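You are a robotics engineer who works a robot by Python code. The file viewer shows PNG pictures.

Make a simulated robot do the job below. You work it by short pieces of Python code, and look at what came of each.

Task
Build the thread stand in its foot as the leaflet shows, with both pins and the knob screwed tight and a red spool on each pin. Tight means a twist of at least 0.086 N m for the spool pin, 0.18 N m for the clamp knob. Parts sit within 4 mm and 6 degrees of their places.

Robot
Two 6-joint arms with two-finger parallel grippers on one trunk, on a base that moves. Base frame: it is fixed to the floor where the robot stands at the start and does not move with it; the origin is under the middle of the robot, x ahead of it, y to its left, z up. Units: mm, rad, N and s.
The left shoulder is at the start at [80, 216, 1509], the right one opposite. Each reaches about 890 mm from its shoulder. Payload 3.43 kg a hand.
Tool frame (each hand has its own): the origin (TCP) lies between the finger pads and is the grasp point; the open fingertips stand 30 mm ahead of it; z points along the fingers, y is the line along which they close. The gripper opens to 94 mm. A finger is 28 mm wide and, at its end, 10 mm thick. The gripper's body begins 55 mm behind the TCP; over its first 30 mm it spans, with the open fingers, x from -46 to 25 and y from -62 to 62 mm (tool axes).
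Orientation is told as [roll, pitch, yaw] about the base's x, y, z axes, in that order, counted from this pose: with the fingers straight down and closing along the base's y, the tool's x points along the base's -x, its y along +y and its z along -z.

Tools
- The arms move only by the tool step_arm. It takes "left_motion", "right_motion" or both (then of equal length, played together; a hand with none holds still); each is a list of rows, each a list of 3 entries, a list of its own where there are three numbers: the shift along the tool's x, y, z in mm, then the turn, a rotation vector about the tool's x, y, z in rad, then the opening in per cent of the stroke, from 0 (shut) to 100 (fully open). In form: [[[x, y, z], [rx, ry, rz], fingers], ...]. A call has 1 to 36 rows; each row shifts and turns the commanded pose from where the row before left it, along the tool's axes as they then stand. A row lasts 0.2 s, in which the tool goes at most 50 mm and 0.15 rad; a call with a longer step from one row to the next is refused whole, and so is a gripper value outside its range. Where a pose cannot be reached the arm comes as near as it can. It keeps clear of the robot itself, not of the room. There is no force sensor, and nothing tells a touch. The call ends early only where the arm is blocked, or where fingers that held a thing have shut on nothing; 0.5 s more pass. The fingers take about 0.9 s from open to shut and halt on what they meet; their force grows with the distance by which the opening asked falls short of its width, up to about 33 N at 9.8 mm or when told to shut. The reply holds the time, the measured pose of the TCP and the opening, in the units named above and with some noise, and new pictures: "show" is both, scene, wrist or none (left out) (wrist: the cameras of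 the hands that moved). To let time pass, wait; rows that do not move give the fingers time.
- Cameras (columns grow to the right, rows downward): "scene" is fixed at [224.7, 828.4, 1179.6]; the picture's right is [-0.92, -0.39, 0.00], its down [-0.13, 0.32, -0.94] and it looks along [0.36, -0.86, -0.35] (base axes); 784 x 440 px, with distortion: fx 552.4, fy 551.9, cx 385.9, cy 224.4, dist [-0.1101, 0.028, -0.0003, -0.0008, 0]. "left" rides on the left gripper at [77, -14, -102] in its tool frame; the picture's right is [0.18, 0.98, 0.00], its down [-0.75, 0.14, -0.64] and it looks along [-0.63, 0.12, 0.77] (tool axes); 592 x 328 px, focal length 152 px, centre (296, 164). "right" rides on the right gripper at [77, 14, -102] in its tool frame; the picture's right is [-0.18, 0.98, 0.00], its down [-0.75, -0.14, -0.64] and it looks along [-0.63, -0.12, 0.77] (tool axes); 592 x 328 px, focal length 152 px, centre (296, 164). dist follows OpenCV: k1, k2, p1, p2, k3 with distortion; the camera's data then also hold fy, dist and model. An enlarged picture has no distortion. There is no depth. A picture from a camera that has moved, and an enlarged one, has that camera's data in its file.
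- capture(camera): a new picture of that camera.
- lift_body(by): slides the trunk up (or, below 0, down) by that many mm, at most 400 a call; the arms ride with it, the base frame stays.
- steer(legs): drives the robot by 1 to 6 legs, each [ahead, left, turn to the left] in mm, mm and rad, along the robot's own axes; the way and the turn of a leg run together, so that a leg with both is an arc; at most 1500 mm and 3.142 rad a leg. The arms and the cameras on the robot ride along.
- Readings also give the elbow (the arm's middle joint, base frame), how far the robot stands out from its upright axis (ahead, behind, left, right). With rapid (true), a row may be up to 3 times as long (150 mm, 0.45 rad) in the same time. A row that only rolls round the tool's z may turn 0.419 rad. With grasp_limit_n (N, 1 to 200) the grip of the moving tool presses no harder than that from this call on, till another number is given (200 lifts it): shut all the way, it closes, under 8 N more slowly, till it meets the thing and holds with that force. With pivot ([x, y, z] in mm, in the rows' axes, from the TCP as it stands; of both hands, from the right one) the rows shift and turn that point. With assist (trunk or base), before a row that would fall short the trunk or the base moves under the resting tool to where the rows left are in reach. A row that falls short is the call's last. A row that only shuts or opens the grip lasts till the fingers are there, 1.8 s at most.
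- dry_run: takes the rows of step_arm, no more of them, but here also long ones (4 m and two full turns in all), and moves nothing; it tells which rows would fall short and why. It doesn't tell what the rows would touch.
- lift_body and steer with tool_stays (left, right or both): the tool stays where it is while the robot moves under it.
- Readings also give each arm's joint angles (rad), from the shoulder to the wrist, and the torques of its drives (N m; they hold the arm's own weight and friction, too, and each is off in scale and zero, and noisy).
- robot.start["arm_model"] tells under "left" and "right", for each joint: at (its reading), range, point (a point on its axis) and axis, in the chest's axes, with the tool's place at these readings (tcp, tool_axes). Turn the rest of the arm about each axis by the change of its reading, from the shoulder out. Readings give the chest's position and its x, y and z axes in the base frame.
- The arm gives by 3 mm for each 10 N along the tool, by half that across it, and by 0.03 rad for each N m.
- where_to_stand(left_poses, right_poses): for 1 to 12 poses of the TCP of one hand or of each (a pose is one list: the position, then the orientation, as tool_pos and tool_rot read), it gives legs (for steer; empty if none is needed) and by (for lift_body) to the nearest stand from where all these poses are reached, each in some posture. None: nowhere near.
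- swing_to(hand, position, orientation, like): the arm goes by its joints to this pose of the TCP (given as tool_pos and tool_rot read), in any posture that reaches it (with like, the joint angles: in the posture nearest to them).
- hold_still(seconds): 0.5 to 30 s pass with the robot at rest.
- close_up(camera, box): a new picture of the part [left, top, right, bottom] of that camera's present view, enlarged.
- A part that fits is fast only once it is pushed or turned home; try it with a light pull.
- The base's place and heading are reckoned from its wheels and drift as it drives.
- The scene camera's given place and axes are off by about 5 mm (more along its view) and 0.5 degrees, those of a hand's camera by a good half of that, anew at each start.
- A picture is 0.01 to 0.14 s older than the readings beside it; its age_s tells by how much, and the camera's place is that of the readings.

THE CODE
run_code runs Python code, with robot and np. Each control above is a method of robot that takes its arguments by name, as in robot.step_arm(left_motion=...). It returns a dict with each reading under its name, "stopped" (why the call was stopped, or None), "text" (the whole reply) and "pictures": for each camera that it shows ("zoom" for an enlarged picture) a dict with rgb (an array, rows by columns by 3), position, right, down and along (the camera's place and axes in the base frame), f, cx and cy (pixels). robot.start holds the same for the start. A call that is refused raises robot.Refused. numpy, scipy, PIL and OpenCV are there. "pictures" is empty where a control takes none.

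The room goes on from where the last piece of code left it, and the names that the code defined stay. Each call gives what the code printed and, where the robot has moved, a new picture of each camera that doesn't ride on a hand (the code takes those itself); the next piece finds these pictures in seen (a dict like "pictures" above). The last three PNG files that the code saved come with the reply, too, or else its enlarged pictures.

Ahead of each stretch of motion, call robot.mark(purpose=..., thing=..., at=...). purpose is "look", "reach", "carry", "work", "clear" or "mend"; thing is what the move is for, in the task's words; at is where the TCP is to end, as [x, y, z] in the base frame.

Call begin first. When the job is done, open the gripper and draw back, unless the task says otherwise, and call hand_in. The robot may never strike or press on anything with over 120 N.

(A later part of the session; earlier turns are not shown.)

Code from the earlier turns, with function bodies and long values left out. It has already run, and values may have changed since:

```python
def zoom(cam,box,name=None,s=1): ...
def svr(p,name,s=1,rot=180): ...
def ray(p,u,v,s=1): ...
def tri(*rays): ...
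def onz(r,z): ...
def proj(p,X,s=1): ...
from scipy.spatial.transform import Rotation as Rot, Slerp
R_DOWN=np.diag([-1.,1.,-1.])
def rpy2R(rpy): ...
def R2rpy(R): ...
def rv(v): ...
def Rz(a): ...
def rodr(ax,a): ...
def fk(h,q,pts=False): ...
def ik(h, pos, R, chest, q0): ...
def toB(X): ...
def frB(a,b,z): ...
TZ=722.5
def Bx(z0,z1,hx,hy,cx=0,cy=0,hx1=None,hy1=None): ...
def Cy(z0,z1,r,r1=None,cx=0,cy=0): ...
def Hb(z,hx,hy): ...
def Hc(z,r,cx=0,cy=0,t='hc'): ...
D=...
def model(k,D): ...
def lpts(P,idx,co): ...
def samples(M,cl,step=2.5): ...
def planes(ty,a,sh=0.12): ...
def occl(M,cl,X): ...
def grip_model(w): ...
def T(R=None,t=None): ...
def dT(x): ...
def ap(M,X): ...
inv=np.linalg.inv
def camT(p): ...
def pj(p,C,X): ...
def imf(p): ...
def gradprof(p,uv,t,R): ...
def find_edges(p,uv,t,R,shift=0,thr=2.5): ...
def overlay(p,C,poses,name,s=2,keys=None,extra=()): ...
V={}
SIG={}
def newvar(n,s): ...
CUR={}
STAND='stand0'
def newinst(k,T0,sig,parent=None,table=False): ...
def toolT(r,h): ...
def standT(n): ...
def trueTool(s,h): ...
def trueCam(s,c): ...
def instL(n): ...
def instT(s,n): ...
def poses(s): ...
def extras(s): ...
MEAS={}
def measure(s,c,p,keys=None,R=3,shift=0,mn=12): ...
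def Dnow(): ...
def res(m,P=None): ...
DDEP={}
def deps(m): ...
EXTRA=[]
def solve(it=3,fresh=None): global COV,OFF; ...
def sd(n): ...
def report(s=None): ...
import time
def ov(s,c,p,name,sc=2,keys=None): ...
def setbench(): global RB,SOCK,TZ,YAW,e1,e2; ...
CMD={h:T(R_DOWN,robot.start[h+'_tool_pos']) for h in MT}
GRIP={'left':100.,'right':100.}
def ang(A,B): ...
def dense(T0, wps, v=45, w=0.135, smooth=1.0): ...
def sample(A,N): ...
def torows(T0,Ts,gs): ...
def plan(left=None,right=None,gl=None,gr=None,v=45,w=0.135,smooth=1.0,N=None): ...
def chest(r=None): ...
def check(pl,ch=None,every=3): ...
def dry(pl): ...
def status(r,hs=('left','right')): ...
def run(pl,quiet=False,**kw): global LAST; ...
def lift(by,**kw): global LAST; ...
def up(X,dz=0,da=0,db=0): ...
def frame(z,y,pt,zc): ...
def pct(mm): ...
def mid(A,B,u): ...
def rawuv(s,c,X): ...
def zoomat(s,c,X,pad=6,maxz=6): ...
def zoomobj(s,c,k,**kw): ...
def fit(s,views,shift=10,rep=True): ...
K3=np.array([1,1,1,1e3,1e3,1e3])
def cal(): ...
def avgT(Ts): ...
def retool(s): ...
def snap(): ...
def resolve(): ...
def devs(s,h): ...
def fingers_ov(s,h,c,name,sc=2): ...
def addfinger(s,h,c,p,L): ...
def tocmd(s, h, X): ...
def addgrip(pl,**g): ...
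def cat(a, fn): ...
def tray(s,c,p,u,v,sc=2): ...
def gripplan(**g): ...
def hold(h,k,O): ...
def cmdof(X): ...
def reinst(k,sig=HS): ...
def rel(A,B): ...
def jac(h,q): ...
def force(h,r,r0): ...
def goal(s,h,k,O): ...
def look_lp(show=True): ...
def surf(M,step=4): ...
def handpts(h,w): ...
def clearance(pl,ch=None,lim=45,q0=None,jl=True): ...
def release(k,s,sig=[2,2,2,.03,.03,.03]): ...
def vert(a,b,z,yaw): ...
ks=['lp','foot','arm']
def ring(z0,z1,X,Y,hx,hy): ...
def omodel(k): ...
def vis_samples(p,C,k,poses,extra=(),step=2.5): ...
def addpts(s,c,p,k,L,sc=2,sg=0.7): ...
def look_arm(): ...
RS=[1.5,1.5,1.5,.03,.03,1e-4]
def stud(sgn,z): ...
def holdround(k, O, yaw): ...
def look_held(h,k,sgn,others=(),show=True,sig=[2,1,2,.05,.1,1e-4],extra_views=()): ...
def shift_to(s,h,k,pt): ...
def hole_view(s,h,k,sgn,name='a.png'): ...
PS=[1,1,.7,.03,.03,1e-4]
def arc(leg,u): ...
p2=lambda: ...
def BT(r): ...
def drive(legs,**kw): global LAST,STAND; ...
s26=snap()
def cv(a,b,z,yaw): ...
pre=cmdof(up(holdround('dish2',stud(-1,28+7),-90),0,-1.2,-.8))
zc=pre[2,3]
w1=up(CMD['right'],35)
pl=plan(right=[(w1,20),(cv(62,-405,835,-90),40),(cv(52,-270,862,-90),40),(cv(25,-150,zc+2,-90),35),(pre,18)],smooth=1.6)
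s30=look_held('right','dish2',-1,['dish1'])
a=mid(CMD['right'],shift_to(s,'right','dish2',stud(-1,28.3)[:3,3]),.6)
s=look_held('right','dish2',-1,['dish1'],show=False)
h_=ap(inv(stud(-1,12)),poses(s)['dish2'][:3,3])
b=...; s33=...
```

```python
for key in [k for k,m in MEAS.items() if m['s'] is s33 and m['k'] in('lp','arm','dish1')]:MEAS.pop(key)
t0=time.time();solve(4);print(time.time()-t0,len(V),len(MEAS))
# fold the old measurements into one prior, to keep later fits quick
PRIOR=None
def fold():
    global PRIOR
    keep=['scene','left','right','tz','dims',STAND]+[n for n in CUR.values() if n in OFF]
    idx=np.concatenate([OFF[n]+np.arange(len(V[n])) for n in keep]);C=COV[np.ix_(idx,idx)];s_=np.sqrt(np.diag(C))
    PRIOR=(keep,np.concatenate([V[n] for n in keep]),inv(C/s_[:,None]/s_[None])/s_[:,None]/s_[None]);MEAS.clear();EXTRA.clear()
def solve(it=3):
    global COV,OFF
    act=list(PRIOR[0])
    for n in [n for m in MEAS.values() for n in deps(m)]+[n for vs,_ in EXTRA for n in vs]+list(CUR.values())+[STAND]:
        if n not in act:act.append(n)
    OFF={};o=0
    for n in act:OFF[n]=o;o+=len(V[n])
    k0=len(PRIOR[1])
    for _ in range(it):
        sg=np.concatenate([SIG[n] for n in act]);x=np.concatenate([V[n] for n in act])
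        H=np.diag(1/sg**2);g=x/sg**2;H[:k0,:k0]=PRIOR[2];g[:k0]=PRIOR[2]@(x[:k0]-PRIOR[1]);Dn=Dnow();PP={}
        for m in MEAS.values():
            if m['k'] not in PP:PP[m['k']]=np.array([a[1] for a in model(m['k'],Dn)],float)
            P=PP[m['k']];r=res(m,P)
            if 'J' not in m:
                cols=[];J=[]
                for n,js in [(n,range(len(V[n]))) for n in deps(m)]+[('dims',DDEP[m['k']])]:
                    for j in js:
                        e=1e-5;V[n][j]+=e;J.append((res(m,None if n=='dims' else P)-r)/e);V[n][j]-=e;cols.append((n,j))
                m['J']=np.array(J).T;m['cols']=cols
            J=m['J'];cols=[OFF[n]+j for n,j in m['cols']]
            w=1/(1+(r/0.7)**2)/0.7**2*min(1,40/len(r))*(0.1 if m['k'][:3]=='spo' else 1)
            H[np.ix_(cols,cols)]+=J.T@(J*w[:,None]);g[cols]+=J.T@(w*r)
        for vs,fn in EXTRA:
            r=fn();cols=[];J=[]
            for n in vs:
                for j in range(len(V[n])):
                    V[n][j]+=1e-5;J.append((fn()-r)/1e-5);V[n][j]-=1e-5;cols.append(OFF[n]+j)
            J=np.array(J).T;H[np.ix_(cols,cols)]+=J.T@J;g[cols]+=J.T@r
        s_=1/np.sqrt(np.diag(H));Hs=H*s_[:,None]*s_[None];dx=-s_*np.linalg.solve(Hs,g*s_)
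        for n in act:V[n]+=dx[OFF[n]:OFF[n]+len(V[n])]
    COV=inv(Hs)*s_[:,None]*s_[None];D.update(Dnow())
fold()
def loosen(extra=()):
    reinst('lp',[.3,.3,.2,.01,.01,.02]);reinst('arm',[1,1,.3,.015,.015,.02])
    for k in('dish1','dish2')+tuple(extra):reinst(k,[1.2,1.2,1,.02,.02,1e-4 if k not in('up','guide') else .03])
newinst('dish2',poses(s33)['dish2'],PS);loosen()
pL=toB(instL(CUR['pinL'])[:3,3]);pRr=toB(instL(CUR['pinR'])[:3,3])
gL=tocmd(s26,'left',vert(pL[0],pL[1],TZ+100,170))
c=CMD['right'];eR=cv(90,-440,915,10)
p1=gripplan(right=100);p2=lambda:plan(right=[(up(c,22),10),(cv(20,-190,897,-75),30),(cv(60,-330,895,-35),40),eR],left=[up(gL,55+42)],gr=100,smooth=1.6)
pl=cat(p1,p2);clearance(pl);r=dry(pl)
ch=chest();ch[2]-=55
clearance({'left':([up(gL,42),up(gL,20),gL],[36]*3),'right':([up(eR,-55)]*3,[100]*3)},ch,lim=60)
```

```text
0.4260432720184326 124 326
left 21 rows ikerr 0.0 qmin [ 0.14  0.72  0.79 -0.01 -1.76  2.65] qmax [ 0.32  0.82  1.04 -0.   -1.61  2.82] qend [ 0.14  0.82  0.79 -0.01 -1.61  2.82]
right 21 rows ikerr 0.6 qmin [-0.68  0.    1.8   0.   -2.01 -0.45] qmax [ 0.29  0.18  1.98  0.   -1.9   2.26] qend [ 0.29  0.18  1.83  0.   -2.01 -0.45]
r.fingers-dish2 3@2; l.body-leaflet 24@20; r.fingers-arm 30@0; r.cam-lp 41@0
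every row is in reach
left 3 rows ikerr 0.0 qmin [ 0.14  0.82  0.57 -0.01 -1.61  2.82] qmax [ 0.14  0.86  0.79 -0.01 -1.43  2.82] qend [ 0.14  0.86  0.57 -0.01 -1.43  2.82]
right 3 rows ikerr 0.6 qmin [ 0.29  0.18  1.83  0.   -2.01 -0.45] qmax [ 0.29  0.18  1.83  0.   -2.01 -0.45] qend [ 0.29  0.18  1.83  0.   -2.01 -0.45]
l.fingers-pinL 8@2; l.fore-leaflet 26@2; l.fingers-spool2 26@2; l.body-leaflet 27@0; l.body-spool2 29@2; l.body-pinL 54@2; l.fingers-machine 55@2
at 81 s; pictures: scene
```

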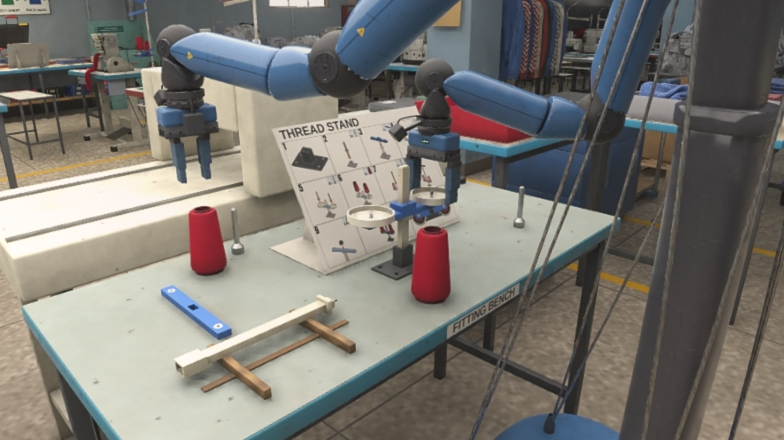

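```python
eR=cv(85,-440,892,10)
pl=plan(right=[(up(c,22),10),(cv(20,-190,895,-75),30),(cv(60,-330,885,-35),40),eR],left=[up(gL,55+42)],smooth=1.6)
Ts,gs=pl['right'];pl['right']=(Ts,[100]*9+[pct(34)]*(len(gs)-9));clearance(pl)
robot.mark(purpose='clear',thing='second dish',at=c[:3,3].tolist());r=run(p1,quiet=True)
robot.mark(purpose='reach',thing='spool pin',at=gL[:3,3].tolist());r=run(pl);r=lift(-55)
s34=snap();kk=ks+['dish1','dish2']
v=[('left',zoomobj(s34,'left','pinL')),('left',zoomobj(s34,'left','guide')),('scene',zoomobj(s34,'scene',kk),kk),('scene',zoomat(s34,'scene',ap(stud(0,30),[[0,0,0]])),kk),('scene',zoomobj(s34,'scene','pinL'))]
fit(s34,v,8);print(devs(s34,'left'),rel(trueTool(s34,'left'),instL(CUR['pinL']))[:3])
ov(s34,'left',v[0][1],'a.png',1);ov(s34,'scene',v[3][1],'b.png',1.5)
```

```text
left 20 rows ikerr 0.0 qmin [ 0.14  0.72  0.79 -0.01 -1.76  2.65] qmax [ 0.32  0.82  1.04 -0.   -1.61  2.82] qend [ 0.14  0.82  0.79 -0.01 -1.61  2.82]
right 20 rows ikerr 0.0 qmin [-0.68 -0.    1.8   0.   -1.98 -0.46] qmax [ 0.29  0.15  1.97  0.   -1.91  2.26] qend [ 0.29  0.15  1.8   0.   -1.94 -0.46]
r.fingers-dish2 3@1; l.body-leaflet 24@19; r.fingers-arm 30@0; r.cam-lp 43@0; r.fingers-leaflet 43@12
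left: t=86.2 B=[298.08 195.98 917.6 ] dev=[-0.39 -1.08  1.16] drot=[-9.31 -2.31  0.64] w=34.0 q=[ 0.14  0.82  0.79  0.   -1.61  2.82] tq=[ 2.11 22.44  8.19 -0.06  0.22 -0.1 ]
right: t=86.2 B=[  88.35 -436.69  891.3 ] dev=[-0.61  0.46 -0.58] drot=[-0.46  3.76  0.47] w=33.8 q=[ 0.29  0.15  1.79 -0.   -1.95 -0.46] tq=[ 0.54 10.09  4.31  0.04 -0.02  0.07]
  chest [187.6, -73.1, 1368.6] stopped: None
left: t=87.5 B=[297.39 195.82 863.2 ] dev=[-1.08 -1.24  1.76] drot=[-9.31 -2.31  0.64] w=34.0 q=[ 0.14  0.82  0.79  0.   -1.61  2.82] tq=[ 1.69 22.1   8.32 -0.14  0.25 -0.06]
right: t=87.5 B=[  88.61 -437.34  837.4 ] dev=[-0.35 -0.19  0.52] drot=[-2.42  3.4  -0.52] w=33.8 q=[ 0.29  0.15  1.79 -0.   -1.95 -0.45] tq=[0.72 9.91 3.89 0.17 0.14 0.  ]
  chest [186.1, -73.1, 1313.9] stopped: None
  s34 left pinL n=277/300 med=0.21 in=0.87
  s34 left spool2 n=27/27 med=0.58 in=0.74
  s34 left guide n=69/69 med=0.12 in=0.99
  s34 left spool2 n=121/181 med=1.07 in=0.36
  s34 scene lp n=177/179 med=0.11 in=0.98
  s34 scene foot n=187/189 med=0.13 in=0.99
  s34 scene arm n=226/253 med=0.30 in=0.90
  s34 scene dish1 n=236/239 med=0.16 in=0.98
  s34 scene dish2 n=222/225 med=0.18 in=0.90
  s34 scene lp n=228/234 med=0.16 in=0.99
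  s34 scene arm n=307/349 med=0.36 in=0.90
  s34 scene dish1 n=377/390 med=0.10 in=0.99
  s34 scene dish2 n=303/328 med=0.09 in=0.97
  s34 scene pinL n=212/220 med=0.24 in=0.91
  s34 scene spool2 n=258/338 med=0.27 in=0.95
[ 0.42 -1.05  1.53 -9.32 -3.37 -0.32] [ -1.66  -0.43 142.96]
at 87 s; pictures: scene, a.png, b.png
```

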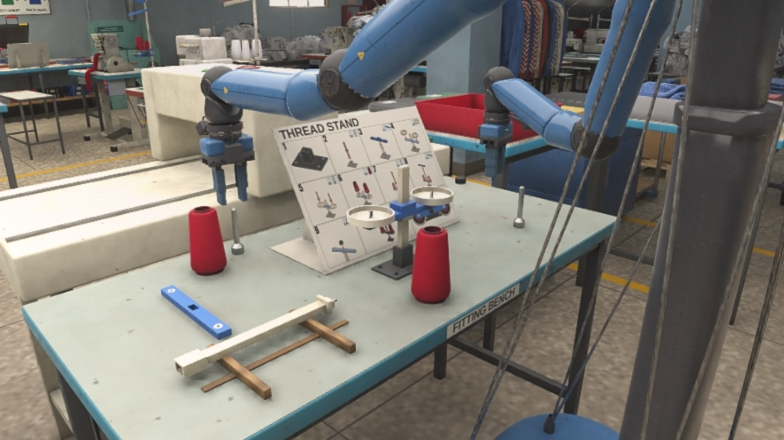

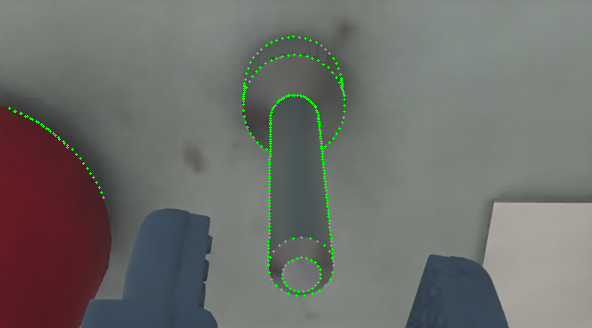

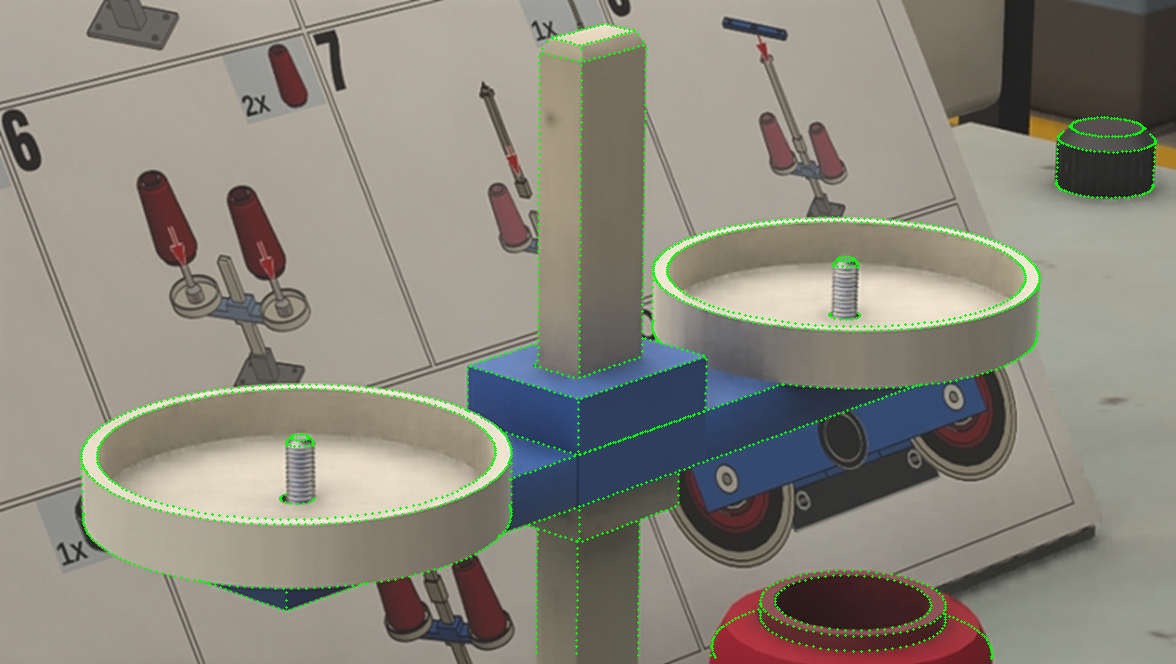

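```python
def tocmd(s,h,X,fr=.6):
    Tt=trueTool(s,h);c=s['cmd'][h];S=standT(s['stand']);Xc=inv(S)@X;Tc=inv(S)@Tt
    dr=Rot.from_matrix(Tc[:3,:3]@c[:3,:3].T).as_rotvec()
    return T(rv(-fr*dr)@Xc[:3,:3],Xc[:3,3]-(Tc[:3,3]-c[:3,3]))
pL=toB(instL(CUR['pinL'])[:3,3]);gL=tocmd(s34,'left',vert(pL[0],pL[1],TZ+100,170))
robot.mark(purpose='reach',thing='spool pin',at=gL[:3,3].tolist())
r=run(plan(left=[gL],v=12));s=snap()
v=[('left',zoomobj(s,'left','pinL'),['pinL']),('scene',zoomobj(s,'scene','pinL'))]
fit(s,v,8);L=inv(trueTool(s,'left'))@instL(CUR['pinL']);e=ap(L,[0,0,85]);print(devs(s,'left'),e,L[:3,2]*1e3)
if abs(e[0])<1.5 and abs(e[1])<1.5:
    g=CMD['left']@T(t=[.6*e[0],.6*e[1],0])
    r=run({'left':([g,g],[GRIP['left'],pct(5)])})
    newinst('pinL',T(R_DOWN,[0,0,L[2,3]]),RS,'left');s36=snap()
    v=[('left',zoomobj(s36,'left','pinL'),['pinL']),('scene',zoomobj(s36,'scene','pinL'))]
    fit(s36,v,8);print(V[CUR['pinL']]*K3);ov(s36,'left',v[0][1],'a.png',2);ov(s36,'scene',v[1][1],'b.png',1)
```

```text
left: t=88.9 B=[297.01 196.53 821.7 ] dev=[-0.   -0.61  3.15] drot=[-10.07  -1.83   1.45] w=34.0 q=[ 0.14  0.86  0.58  0.   -1.44  2.82] tq=[ 1.51 21.83  8.25 -0.09  0.12 -0.1 ]
  chest [186.3, -73.2, 1313.9] stopped: None
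  s35 left pinL n=258/287 med=0.19 in=0.91
  s35 scene pinL n=209/220 med=0.23 in=0.90
  s35 scene spool2 n=259/338 med=0.26 in=0.95
[  0.44  -1.37   1.84 -10.63  -1.42   1.35] [-0.25 -0.41 15.22] [   0.17    5.23 -999.99]
left: t=89.8 B=[297.88 196.76 818.9 ] dev=[ 0.98 -0.64  0.34] drot=[-2.83  5.07  1.46] w=11.2 q=[ 0.14  0.87  0.56 -0.   -1.43  2.82] tq=[ 1.9  22.16  8.8  -0.11  0.1  -0.14]
  chest [186.3, -73.1, 1313.9] stopped: None
  s36 left pinL n=178/200 med=0.21 in=0.90
  s36 scene pinL n=151/165 med=0.14 in=0.91
  s36 scene spool2 n=263/349 med=0.21 in=0.95
[ 0.64  0.14 -1.65 -2.12  4.35 -0.  ]
at 90 s; pictures: scene, a.png, b.png
```

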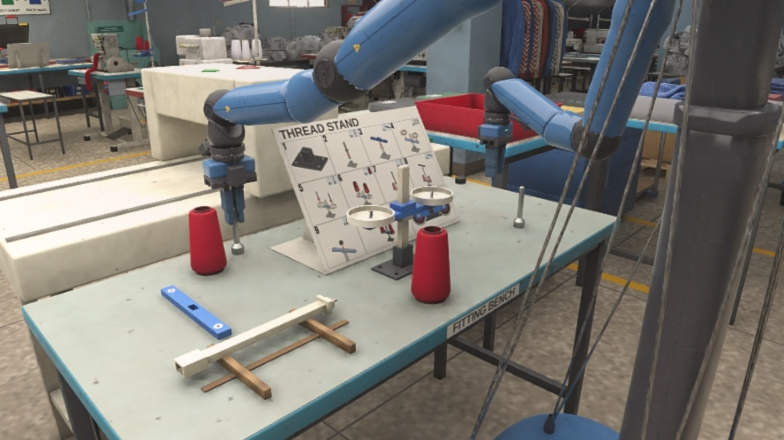

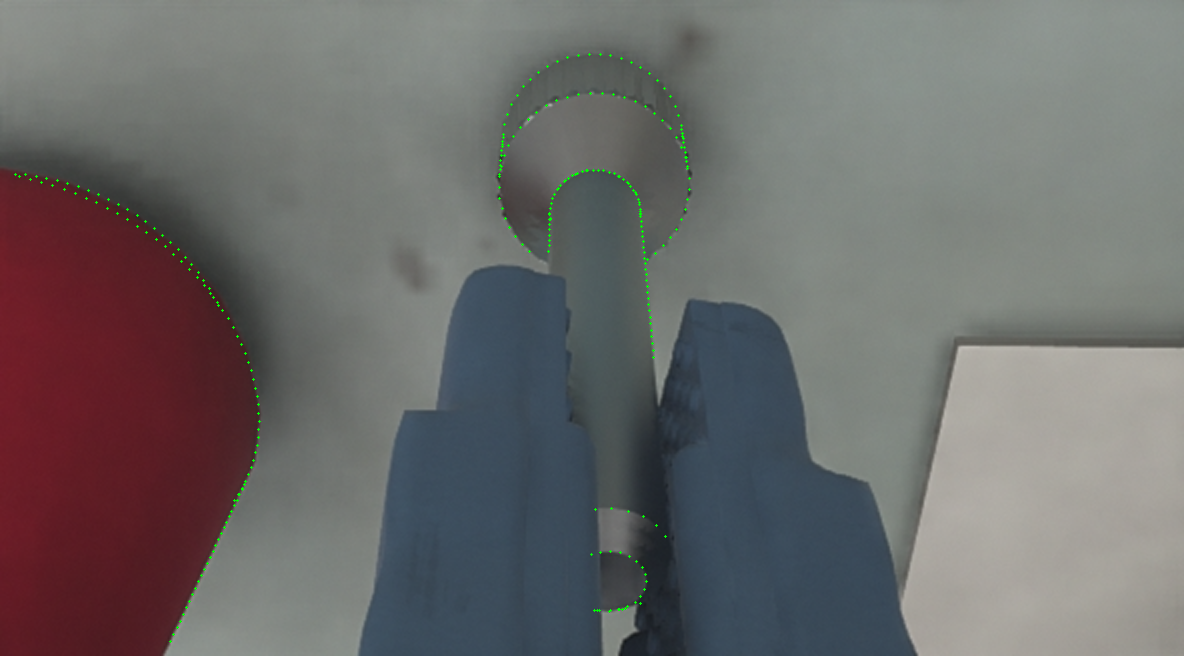

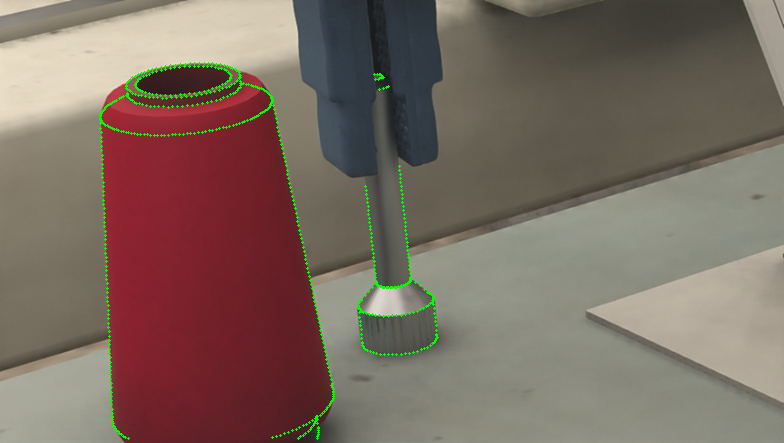

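```python
pre=cmdof(holdround('pinL',stud(1,28+8),160))
robot.mark(purpose='carry',thing='spool pin',at=pre[:3,3].tolist())
r=lift(188)
eR=cv(pRr[0],pRr[1],TZ+100+42,148)
pl=plan(left=[(cv(130,200,1000,166),40),(up(pre,18,20,20),35),(pre,14)],right=[up(eR,50,20,-12),(eR,20)],smooth=1.8);clearance(pl);r=dry(pl)
```

```text
left: t=92.8 B=[ 297.84  195.78 1005.8 ] dev=[ 0.93 -1.63 -0.76] drot=[-3.98  4.25  1.46] w=11.2 q=[ 0.14  0.86  0.57 -0.   -1.44  2.82] tq=[ 2.08 22.84  8.68 -0.06  0.03 -0.1 ]
right: t=92.8 B=[  90.33 -437.1  1023.2 ] dev=[ 1.38  0.06 -1.68] drot=[-2.06  1.43 -0.52] w=33.8 q=[ 0.29  0.15  1.79 -0.   -1.94 -0.45] tq=[ 0.44 10.75  4.8   0.17 -0.08 -0.02]
  chest [187.2, -73.8, 1501.1] stopped: None
left 24 rows ikerr 0.0 qmin [-0.06 -0.15  0.62 -0.01 -1.86  2.69] qmax [ 0.19  0.83  1.94 -0.   -1.46  2.85] qend [-0.06 -0.15  1.94 -0.   -1.79  2.85]
right 24 rows ikerr 0.0 qmin [ 0.13 -0.26  1.71  0.   -1.94 -2.72] qmax [ 0.29  0.14  1.85  0.   -1.45 -0.48] qend [ 0.13 -0.26  1.71  0.   -1.45 -2.7 ]
l.pinL-arm 8@23; l.pinL-dish1 11@23; r.fingers-pinR 18@23; l.fingers-leaflet 43@5
every row is in reach
at 93 s; pictures: scene
```

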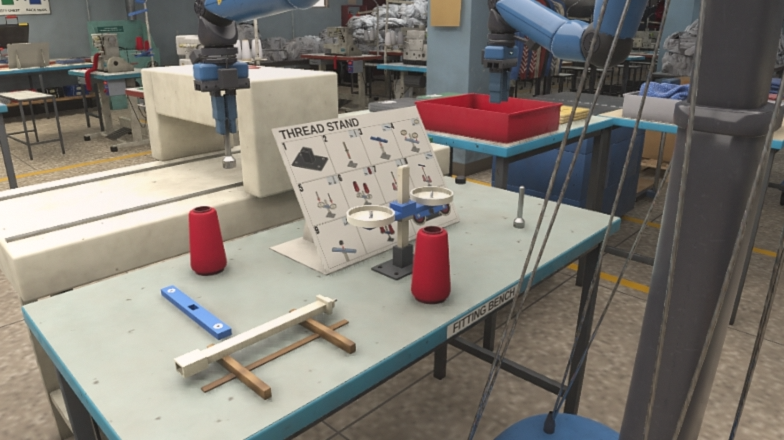

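```python
r=run(pl)
def look_pin(h,k,sgn,show=True,sig=[2,1,2,.03,.05,1e-4],loose=False,others=(),shift=8):
    if loose:loosen([o for o in others])
    reinst(k,sig);s=snap();kk=ks+['dish1','dish2',k]+list(others);dk='dish1' if sgn>0 else 'dish2';oh='right' if h=='left' else 'left'
    v=[(h,zoomobj(s,h,[k,dk]),kk),(h,zoomobj(s,h,[k,'lp','foot','arm']),kk),('scene',zoomobj(s,'scene',kk),kk),('scene',zoomat(s,'scene',ap(stud(sgn,0),[[0,0,-5],[0,0,110]]),pad=2),kk),
       ('scene',zoomat(s,'scene',ap(stud(sgn,30),[[0,0,0]]),maxz=10),kk),(oh,zoomobj(s,oh,[k,dk,'arm']),kk)]
    fit(s,v,shift,False);print('dev',devs(s,h),'slip',V[CUR[k]]*K3,'res',[round(float(np.median(abs(res(m)))),2) for m in MEAS.values() if m['s'] is s and m['k']==k])
    O=poses(s)[k];A=stud(sgn,15);print('rel to seat',ap(inv(A),O[:3,3]),'axis',(1e3*A[:3,:3].T@O[:3,2])[:2],'arm',rel(instL(CUR['foot']),instL(CUR['arm'])),'in tool',ap(inv(trueTool(s,h))@O,[[0,0,0],[0,0,85]]).ravel())
    if show:ov(s,h,v[0][1],'a.png',1.5);ov(s,'scene',v[4][1],'b.png',1.5)
    s['v']=v;return s
s37=look_pin('left','pinL',1)
```

```text
left: t=98.0 B=[ -1.04  86.92 966.8 ] dev=[-0.72 -1.39  1.26] drot=[-5.62  5.53  3.02] w=11.2 q=[-0.07 -0.14  1.93  0.   -1.8   2.85] tq=[ 2.15  7.34  8.45 -0.03  0.17 -0.15]
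right: t=98.0 B=[ -42.24 -357.    859.7 ] dev=[-0.67  0.93 -2.23] drot=[-2.13  2.94 -3.55] w=33.8 q=[ 0.13 -0.25  1.7  -0.   -1.45 -2.7 ] tq=[ 0.51  3.01  4.68  0.19  0.   -0.06]
  chest [186.7, -73.6, 1501.1] stopped: None
dev [-0.26 -2.29  0.42 -4.98  4.47  3.51] slip [-0.04  0.01  0.38  1.93  1.94 -0.  ] res [0.24, 0.22, 0.26, 0.2, 0.17, 0.38]
rel to seat [-0.82 -2.93 21.13] axis [0.61 3.72] arm [  0.16   0.78 110.68  -0.53  -1.87  -1.26] in tool [ 0.6   0.15 98.95  0.07  0.13 13.95]
at 98 s; pictures: scene, a.png, b.png
```

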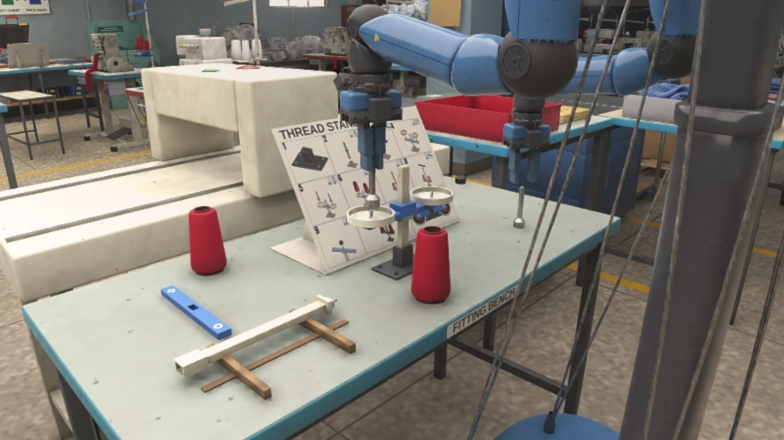

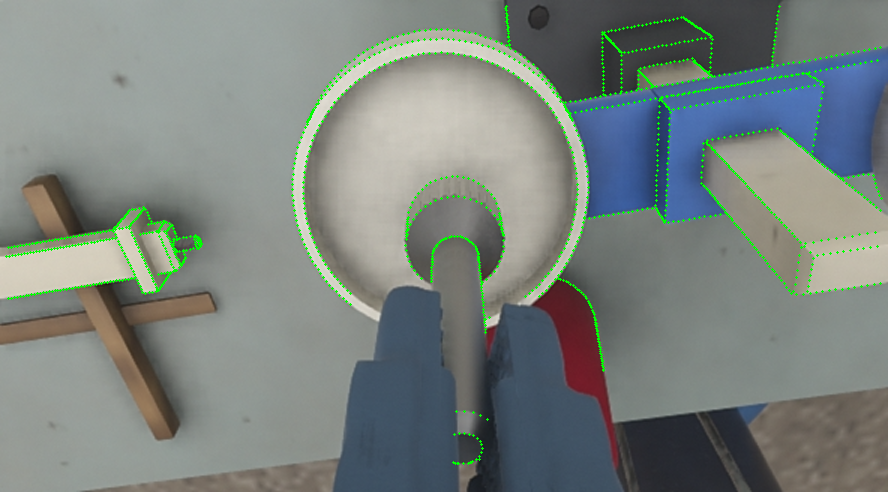

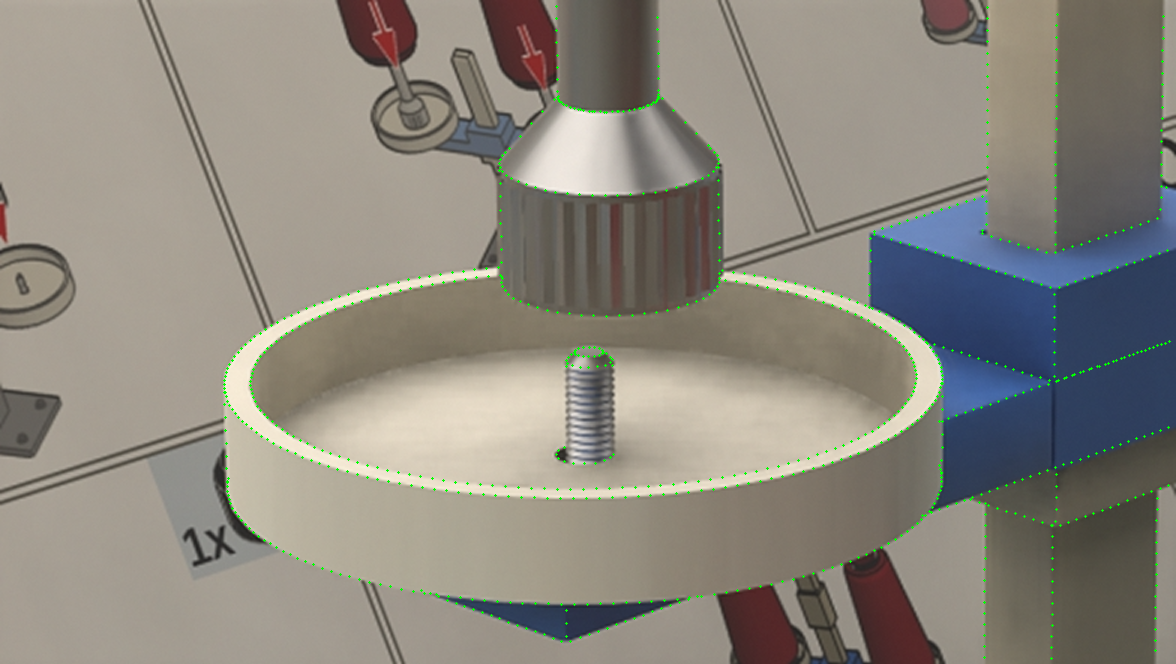

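```python
b=shift_to(s37,'left','pinL',stud(1,29.3)[:3,3])
robot.mark(purpose='carry',thing='spool pin',at=up(b,-6)[:3,3].tolist())
r=run(plan(left=[b],v=4));s=look_pin('left','pinL',1,False);rfree=r
a=mid(CMD['left'],shift_to(s,'left','pinL',stud(1,28.3)[:3,3]),.7);b=up(a,-5.5)
r=run(plan(left=[a,b],v=2));s=look_pin('left','pinL',1,loose=True);print(force('left',r,rfree))
```

```text
left: t=99.0 B=[  0.59  89.06 960.2 ] dev=[ 0.1  -2.19  1.49] drot=[-4.4   2.98  5.01] w=11.2 q=[-0.06 -0.14  1.92  0.   -1.78  2.85] tq=[ 1.97  7.31  9.02 -0.08  0.1  -0.15]
  chest [186.7, -73.6, 1501.1] stopped: None
dev [ 0.29 -2.16  0.9  -5.24  3.86  3.96] slip [ 0.03 -0.07  0.03 -0.58  0.31  0.  ] res [0.18, 0.17, 0.2, 0.22, 0.19, 0.31]
rel to seat [ 0.7   0.11 14.77] axis [0.19 4.5 ] arm [  0.18   0.77 110.67  -0.64  -2.1   -1.37] in tool [ 0.63  0.08 98.98  0.07  0.02 13.98]
left: t=100.2 B=[ -1.43  89.02 953.1 ] dev=[-1.44 -2.15  0.92] drot=[-6.29  3.64  5.01] w=11.2 q=[-0.06 -0.14  1.9   0.   -1.76  2.85] tq=[ 1.98  6.71  8.91 -0.15  0.14 -0.14]
  chest [186.8, -73.6, 1501.1] stopped: None
dev [-0.19 -1.81  0.24 -5.23  4.09  4.44] slip [ 0.08  0.06 -0.38 -0.37 -1.89  0.  ] res [0.24, 0.17, 0.19, 0.2, 0.19, 0.42]
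rel to seat [-0.21  0.28  7.98] axis [2.22 4.44] arm [  0.18   0.72 110.63  -0.33  -2.    -1.45] in tool [ 0.71  0.14 98.6   0.31  0.05 13.6 ]
[-1.37  0.06 -0.56  0.06 -0.32  0.01]
at 100 s; pictures: scene, a.png, b.png
```

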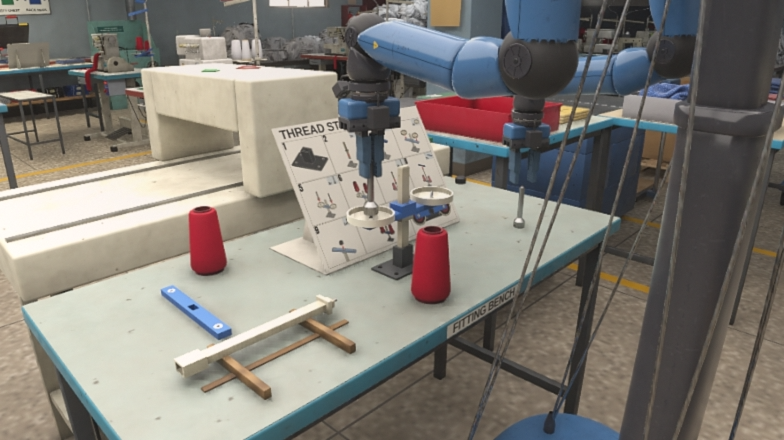

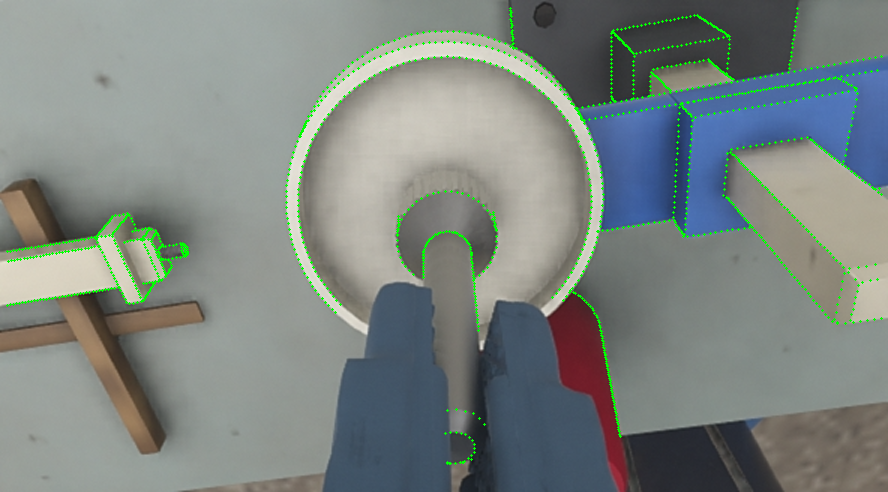

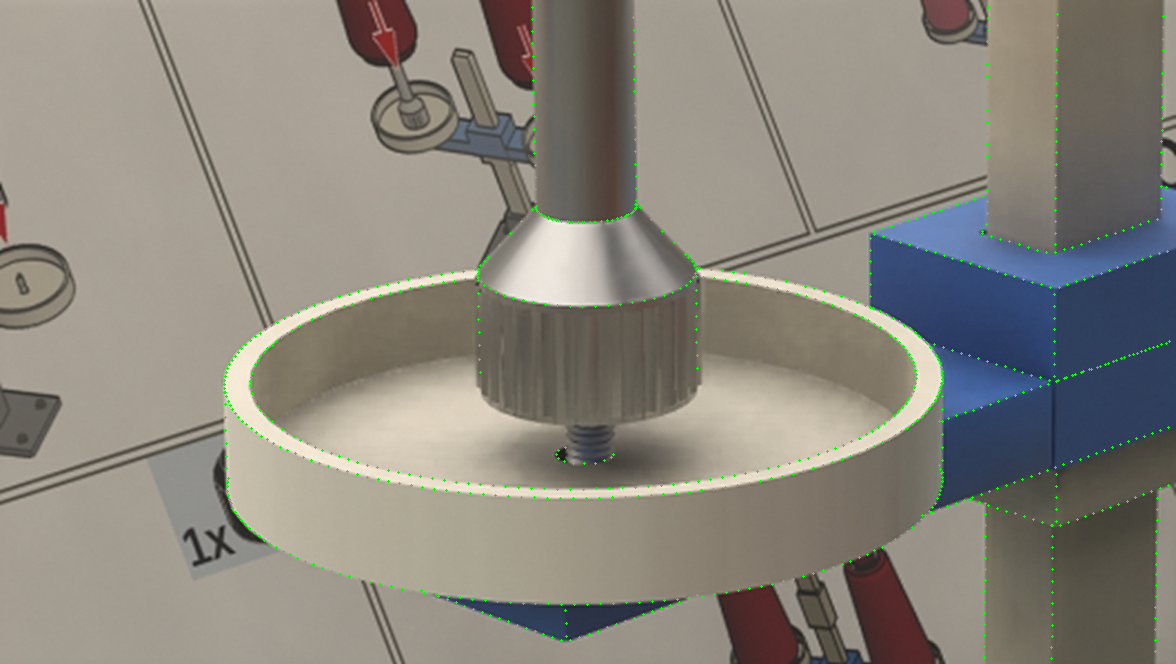

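```python
_om=omodel
def omodel(k):
    if k[:4]=='dish':return [Cy(0,3,43)]+[Cy(0,13,2.6,cx=41.5*np.cos(p),cy=41.5*np.sin(p)) if 0 else Bx(0,13,2.7,2.7,41.5*np.cos(p),41.5*np.sin(p)) for p in np.arange(48)*np.pi/24]
    return _om(k)
b=up(CMD['left'],-5)
r=run(plan(left=[b],v=2));s=look_pin('left','pinL',1,loose=True);print(force('left',r,rfree))
```

```text
left: t=101.2 B=[  0.61  88.75 948.7 ] dev=[ 0.61 -2.43  1.52] drot=[-6.29  3.65  3.01] w=11.2 q=[-0.06 -0.14  1.88  0.   -1.74  2.85] tq=[ 2.14  6.48  7.57  0.06  0.27 -0.12]
  chest [186.2, -73.1, 1501.6] stopped: None
dev [ 0.84 -2.27  0.84 -4.73  3.76  3.05] slip [-0.13 -0.16  0.15  1.67 -0.31 -0.  ] res [0.29, 0.21, 0.2, 0.24, 0.32, 0.31]
rel to seat [ 0.05 -0.19  3.6 ] axis [1.6  0.32] arm [  0.16   0.89 110.58  -2.13  -1.99 -10.34] in tool [ 0.58 -0.01 98.75  0.2   0.03 13.75]
[ 1.53  0.39 -5.   -0.24  0.15  0.03]
at 101 s; pictures: scene, a.png, b.png
```

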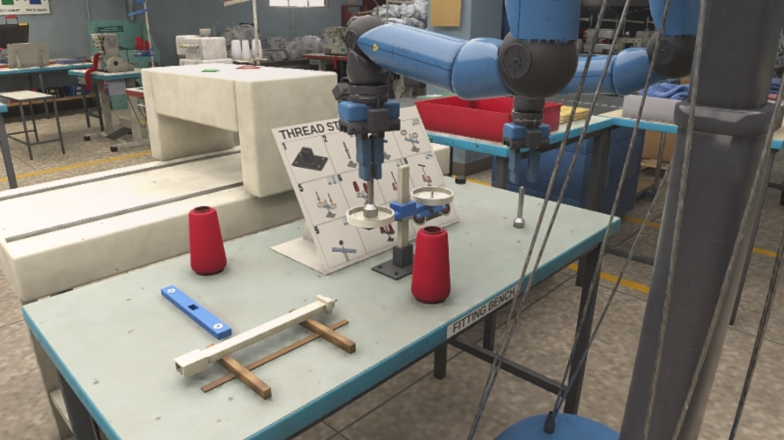

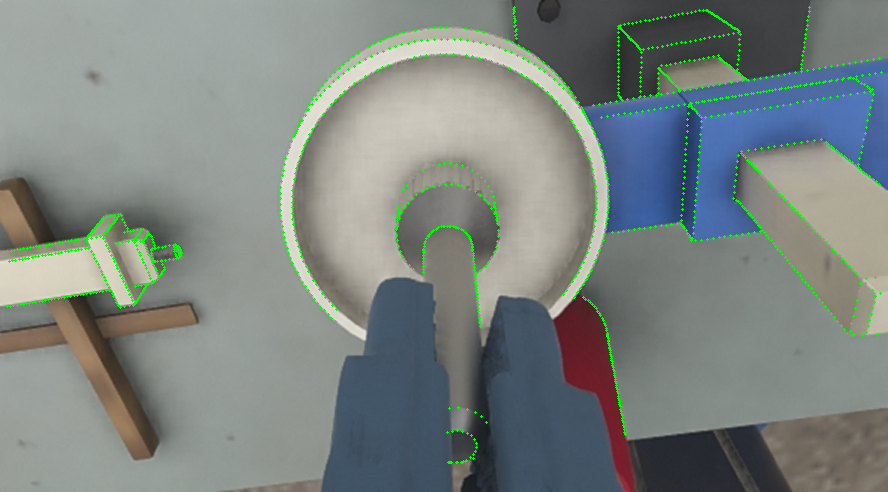

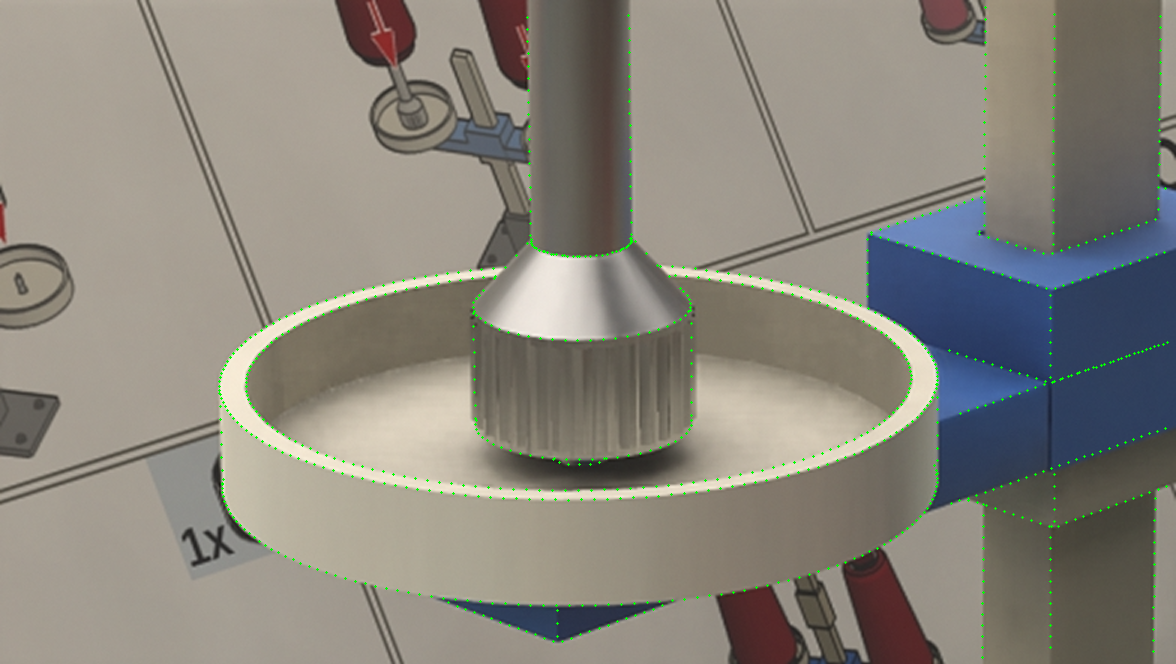

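```python
def rollplan(h,angle,step=0.40,dz=0):
    n=int(np.ceil(abs(angle)/step))+1;wts=np.ones(n);wts[0]=wts[-1]=.5;u=np.cumsum(wts)/wts.sum()
    return {h:([CMD[h]@T(Rz(angle*x),[0,0,dz*x]) for x in u],[GRIP[h]]*n)}
_torows=torows
def torows(T0,Ts,gs):
    rows=_torows(T0,Ts,gs)
    for r_ in rows:
        r_[0]=[0.0 if abs(x)<1e-7 else x for x in r_[0]];r_[1]=[0.0 if abs(x)<1e-9 else x for x in r_[1]]
    return rows
b=up(CMD['left'],-1.5)
robot.mark(purpose='work',thing='spool pin',at=b[:3,3].tolist())
r=run({'left':([b],[GRIP['left']])});s=look_pin('left','pinL',1,False,loose=True);print(force('left',r,rfree))
pl=rollplan('left',5.7);clearance(pl);r=dry(pl);print(CMD['left'][:3,2]*1e3)
```

```text
left: t=101.6 B=[  0.54  88.93 948.5 ] dev=[ 0.53 -2.24  2.82] drot=[-7.23  3.98  3.02] w=11.2 q=[-0.06 -0.14  1.88  0.   -1.74  2.84] tq=[ 2.02  6.35  7.39  0.03  0.28 -0.19]
  chest [186.1, -72.9, 1501.6] stopped: None
dev [ 0.96 -1.99  2.26 -7.33  4.11  3.19] slip [-0.06  0.04  0.24 -0.48  1.02  0.  ] res [0.21, 0.21, 0.2, 0.29, 0.26, 0.19]
rel to seat [ 0.01 -0.13  3.56] axis [ 1.01 -0.81] arm [  0.22   0.74 110.67  -6.66  -1.87 -10.56] in tool [ 0.52  0.03 98.99  0.06  0.03 13.99]
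[ 1.63  0.23 -5.59 -0.16  0.16 -0.04]
left 16 rows ikerr 0.0 qmin [-0.06 -0.15  1.87 -0.   -1.73 -2.86] qmax [-0.06 -0.15  1.87 -0.   -1.73  2.65] qend [-0.06 -0.15  1.87 -0.   -1.73 -2.86]
l.pinL-arm 0@2; l.pinL-dish1 2@14; r.fingers-pinR 18@0
every row is in reach
[   0.8     3.46 -999.99]
at 102 s; pictures: scene, 398_zoom.png, 399_zoom.png, 400_zoom.png
```

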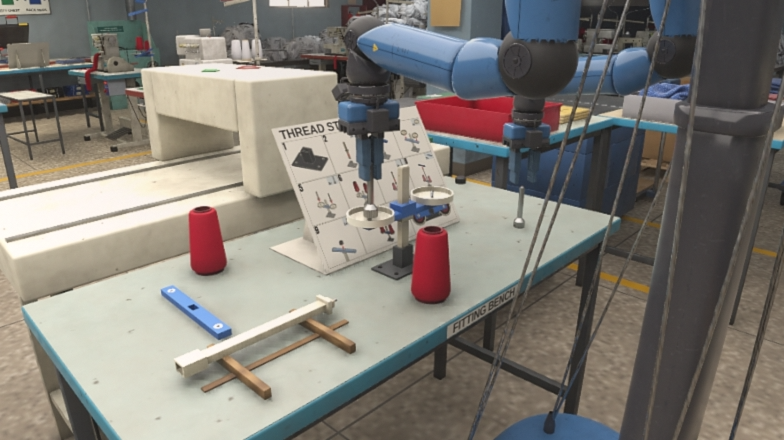

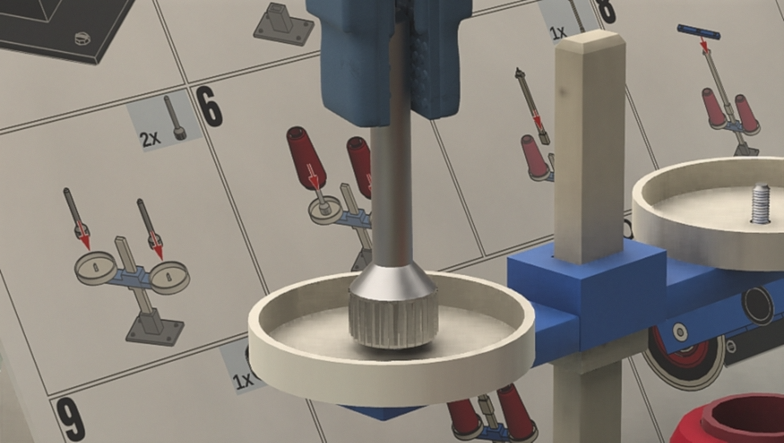

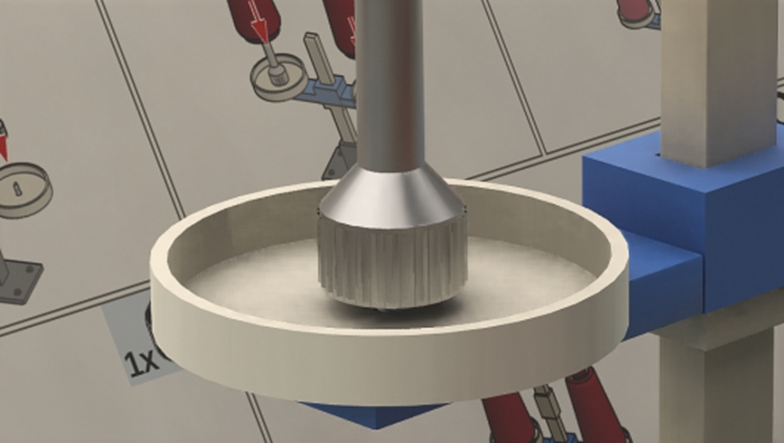

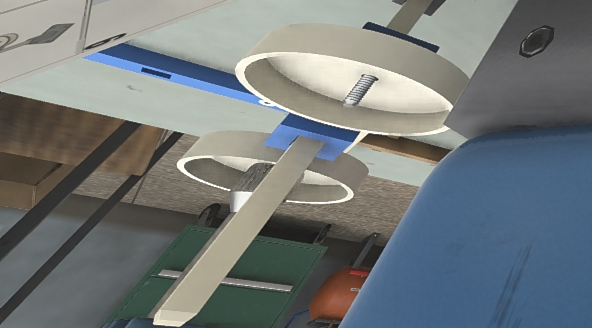

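```python
r=run(pl);s=look_pin('left','pinL',1,True,loose=True);print(force('left',r,rfree))
```

```text
left: t=105.2 B=[  0.44  90.29 945.8 ] dev=[ 0.43 -0.89  0.12] drot=[-7.9  -3.64 -2.19] w=11.2 q=[-0.05 -0.15  1.88  0.   -1.73 -2.86] tq=[ 1.66  7.1   8.04 -0.29  0.2  -0.14]
  chest [186.1, -73.1, 1501.5] stopped: None
dev [ 0.2  -1.46  1.17 -7.64 -3.41 -0.71] slip [-0.82  0.04 -0.09 -0.56 -8.76  0.  ] res [0.16, 0.23, 0.25, 0.3, 0.26, 0.32]
rel to seat [ 0.03 -0.16  2.61] axis [ 0.82 -1.49] arm [ -0.16   1.31 110.71  -7.13  -0.89  -5.14] in tool [-0.3   0.07 98.9  -0.01  0.03 13.9 ]
[ 1.92 -1.13 -3.29  0.44  0.28  0.01]
at 105 s; pictures: scene, a.png, b.png
```

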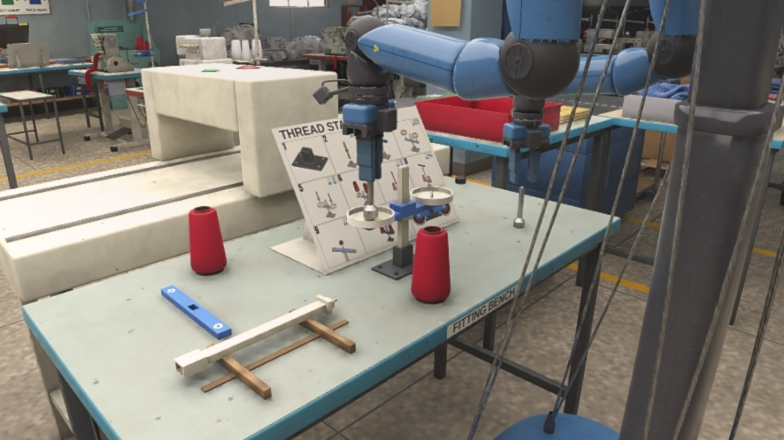

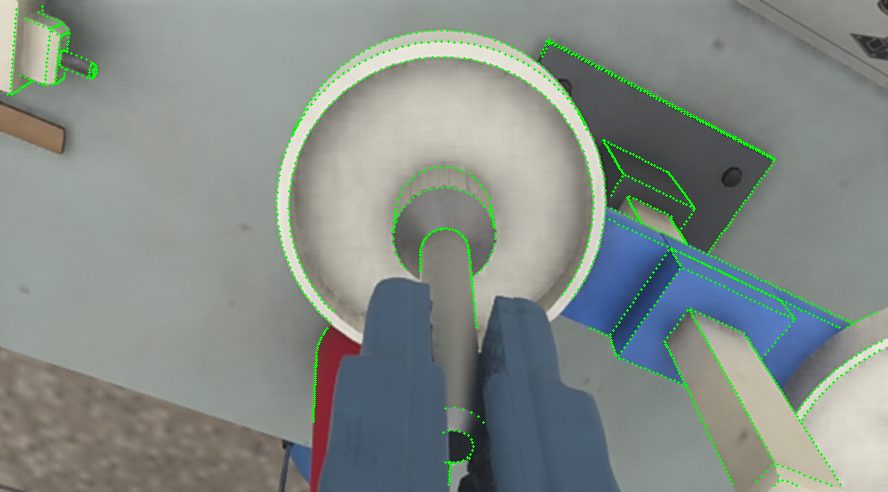

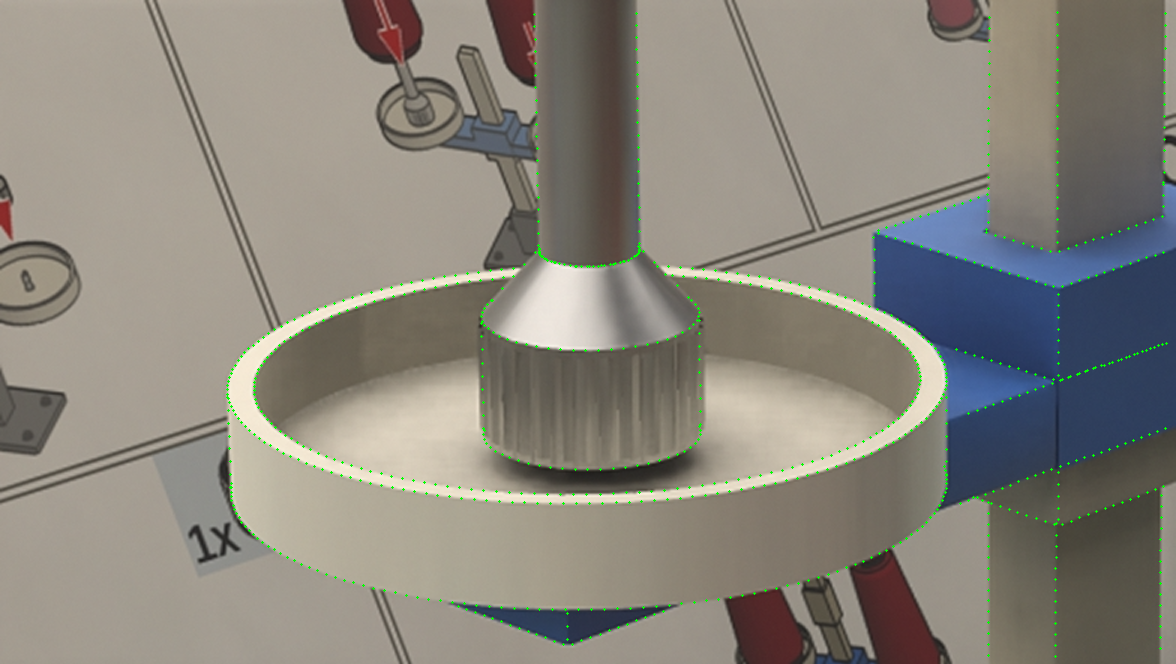

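```python
def stroke(h,wopen,wshut,back=5.7,fwd=5.7,dz=0.9):
    run(gripplan(**{h:pct(wopen)}),quiet=True)
    pl=rollplan(h,-back);Ts,gs=pl[h];X=Ts[-1]@T(t=[0,0,dz]);pl={h:(Ts+[X],gs+[gs[-1]])}
    r0=run(pl,quiet=True)
    r1=run(gripplan(**{h:pct(wshut)}),quiet=True)
    r=run(rollplan(h,fwd)) if fwd else r1
    print('roll torque open/shut/end',[x[h+'_joint torques'][6] for x in(r0,r1,r)],'w',r1[h+'_gripper_width'],r[h+'_gripper_width']);return r
fold()
for i in range(2):
    robot.mark(purpose='work',thing='spool pin',at=up(CMD['left'],-.9)[:3,3].tolist())
    r=stroke('left',24,6.5);s=look_pin('left','pinL',1,i==1,loose=True)
    if abs(r['left_gripper_width']-11.3)>1:break
```

```text
left: t=114.3 B=[  0.77  89.45 944.9 ] dev=[ 0.76 -1.73  0.12] drot=[-7.9  -3.64 -2.19] w=11.0 q=[-0.05 -0.15  1.88  0.   -1.72 -2.86] tq=[ 1.69  7.66  8.89 -0.33  0.07 -0.09]
  chest [186.4, -73.2, 1501.5] stopped: None
roll torque open/shut/end [-0.13, -0.13, -0.09] w 11.1 11.0
dev [ 0.09 -1.15  0.23 -8.35 -3.12 -2.15] slip [-0.74  0.   -1.09  0.18  2.29 -0.  ] res [0.26, 0.18, 0.15, 0.26, 0.26, 0.38]
rel to seat [-0.02 -0.05  1.74] axis [ 0.59 -0.28] arm [ -0.69   1.28 110.73  -5.96  -2.61  -1.84] in tool [-1.03  0.08 97.82 -0.94  0.05 12.82]
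left: t=123.3 B=[ -0.54  88.94 945.  ] dev=[-0.54 -2.24  1.12] drot=[-8.37 -1.7  -1.19] w=11.2 q=[-0.06 -0.15  1.87  0.   -1.72 -2.86] tq=[ 2.31  6.07  8.35 -0.27  0.3  -0.11]
  chest [186.1, -73.2, 1501.5] stopped: None
roll torque open/shut/end [-0.11, -0.12, -0.11] w 11.3 11.2
dev [-0.6  -2.39  0.56 -7.03 -2.93 -1.77] slip [-0.71  0.06  0.04 -0.75  4.84 -0.  ] res [0.24, 0.19, 0.24, 0.21, 0.2, 0.22]
rel to seat [ 0.01 -0.16  0.85] axis [1.27 1.3 ] arm [ -0.91   0.09 110.73  -2.69  -7.96  11.39] in tool [-1.74  0.14 97.85 -2.06  0.05 12.86]
at 123 s; pictures: scene, a.png, b.png
```

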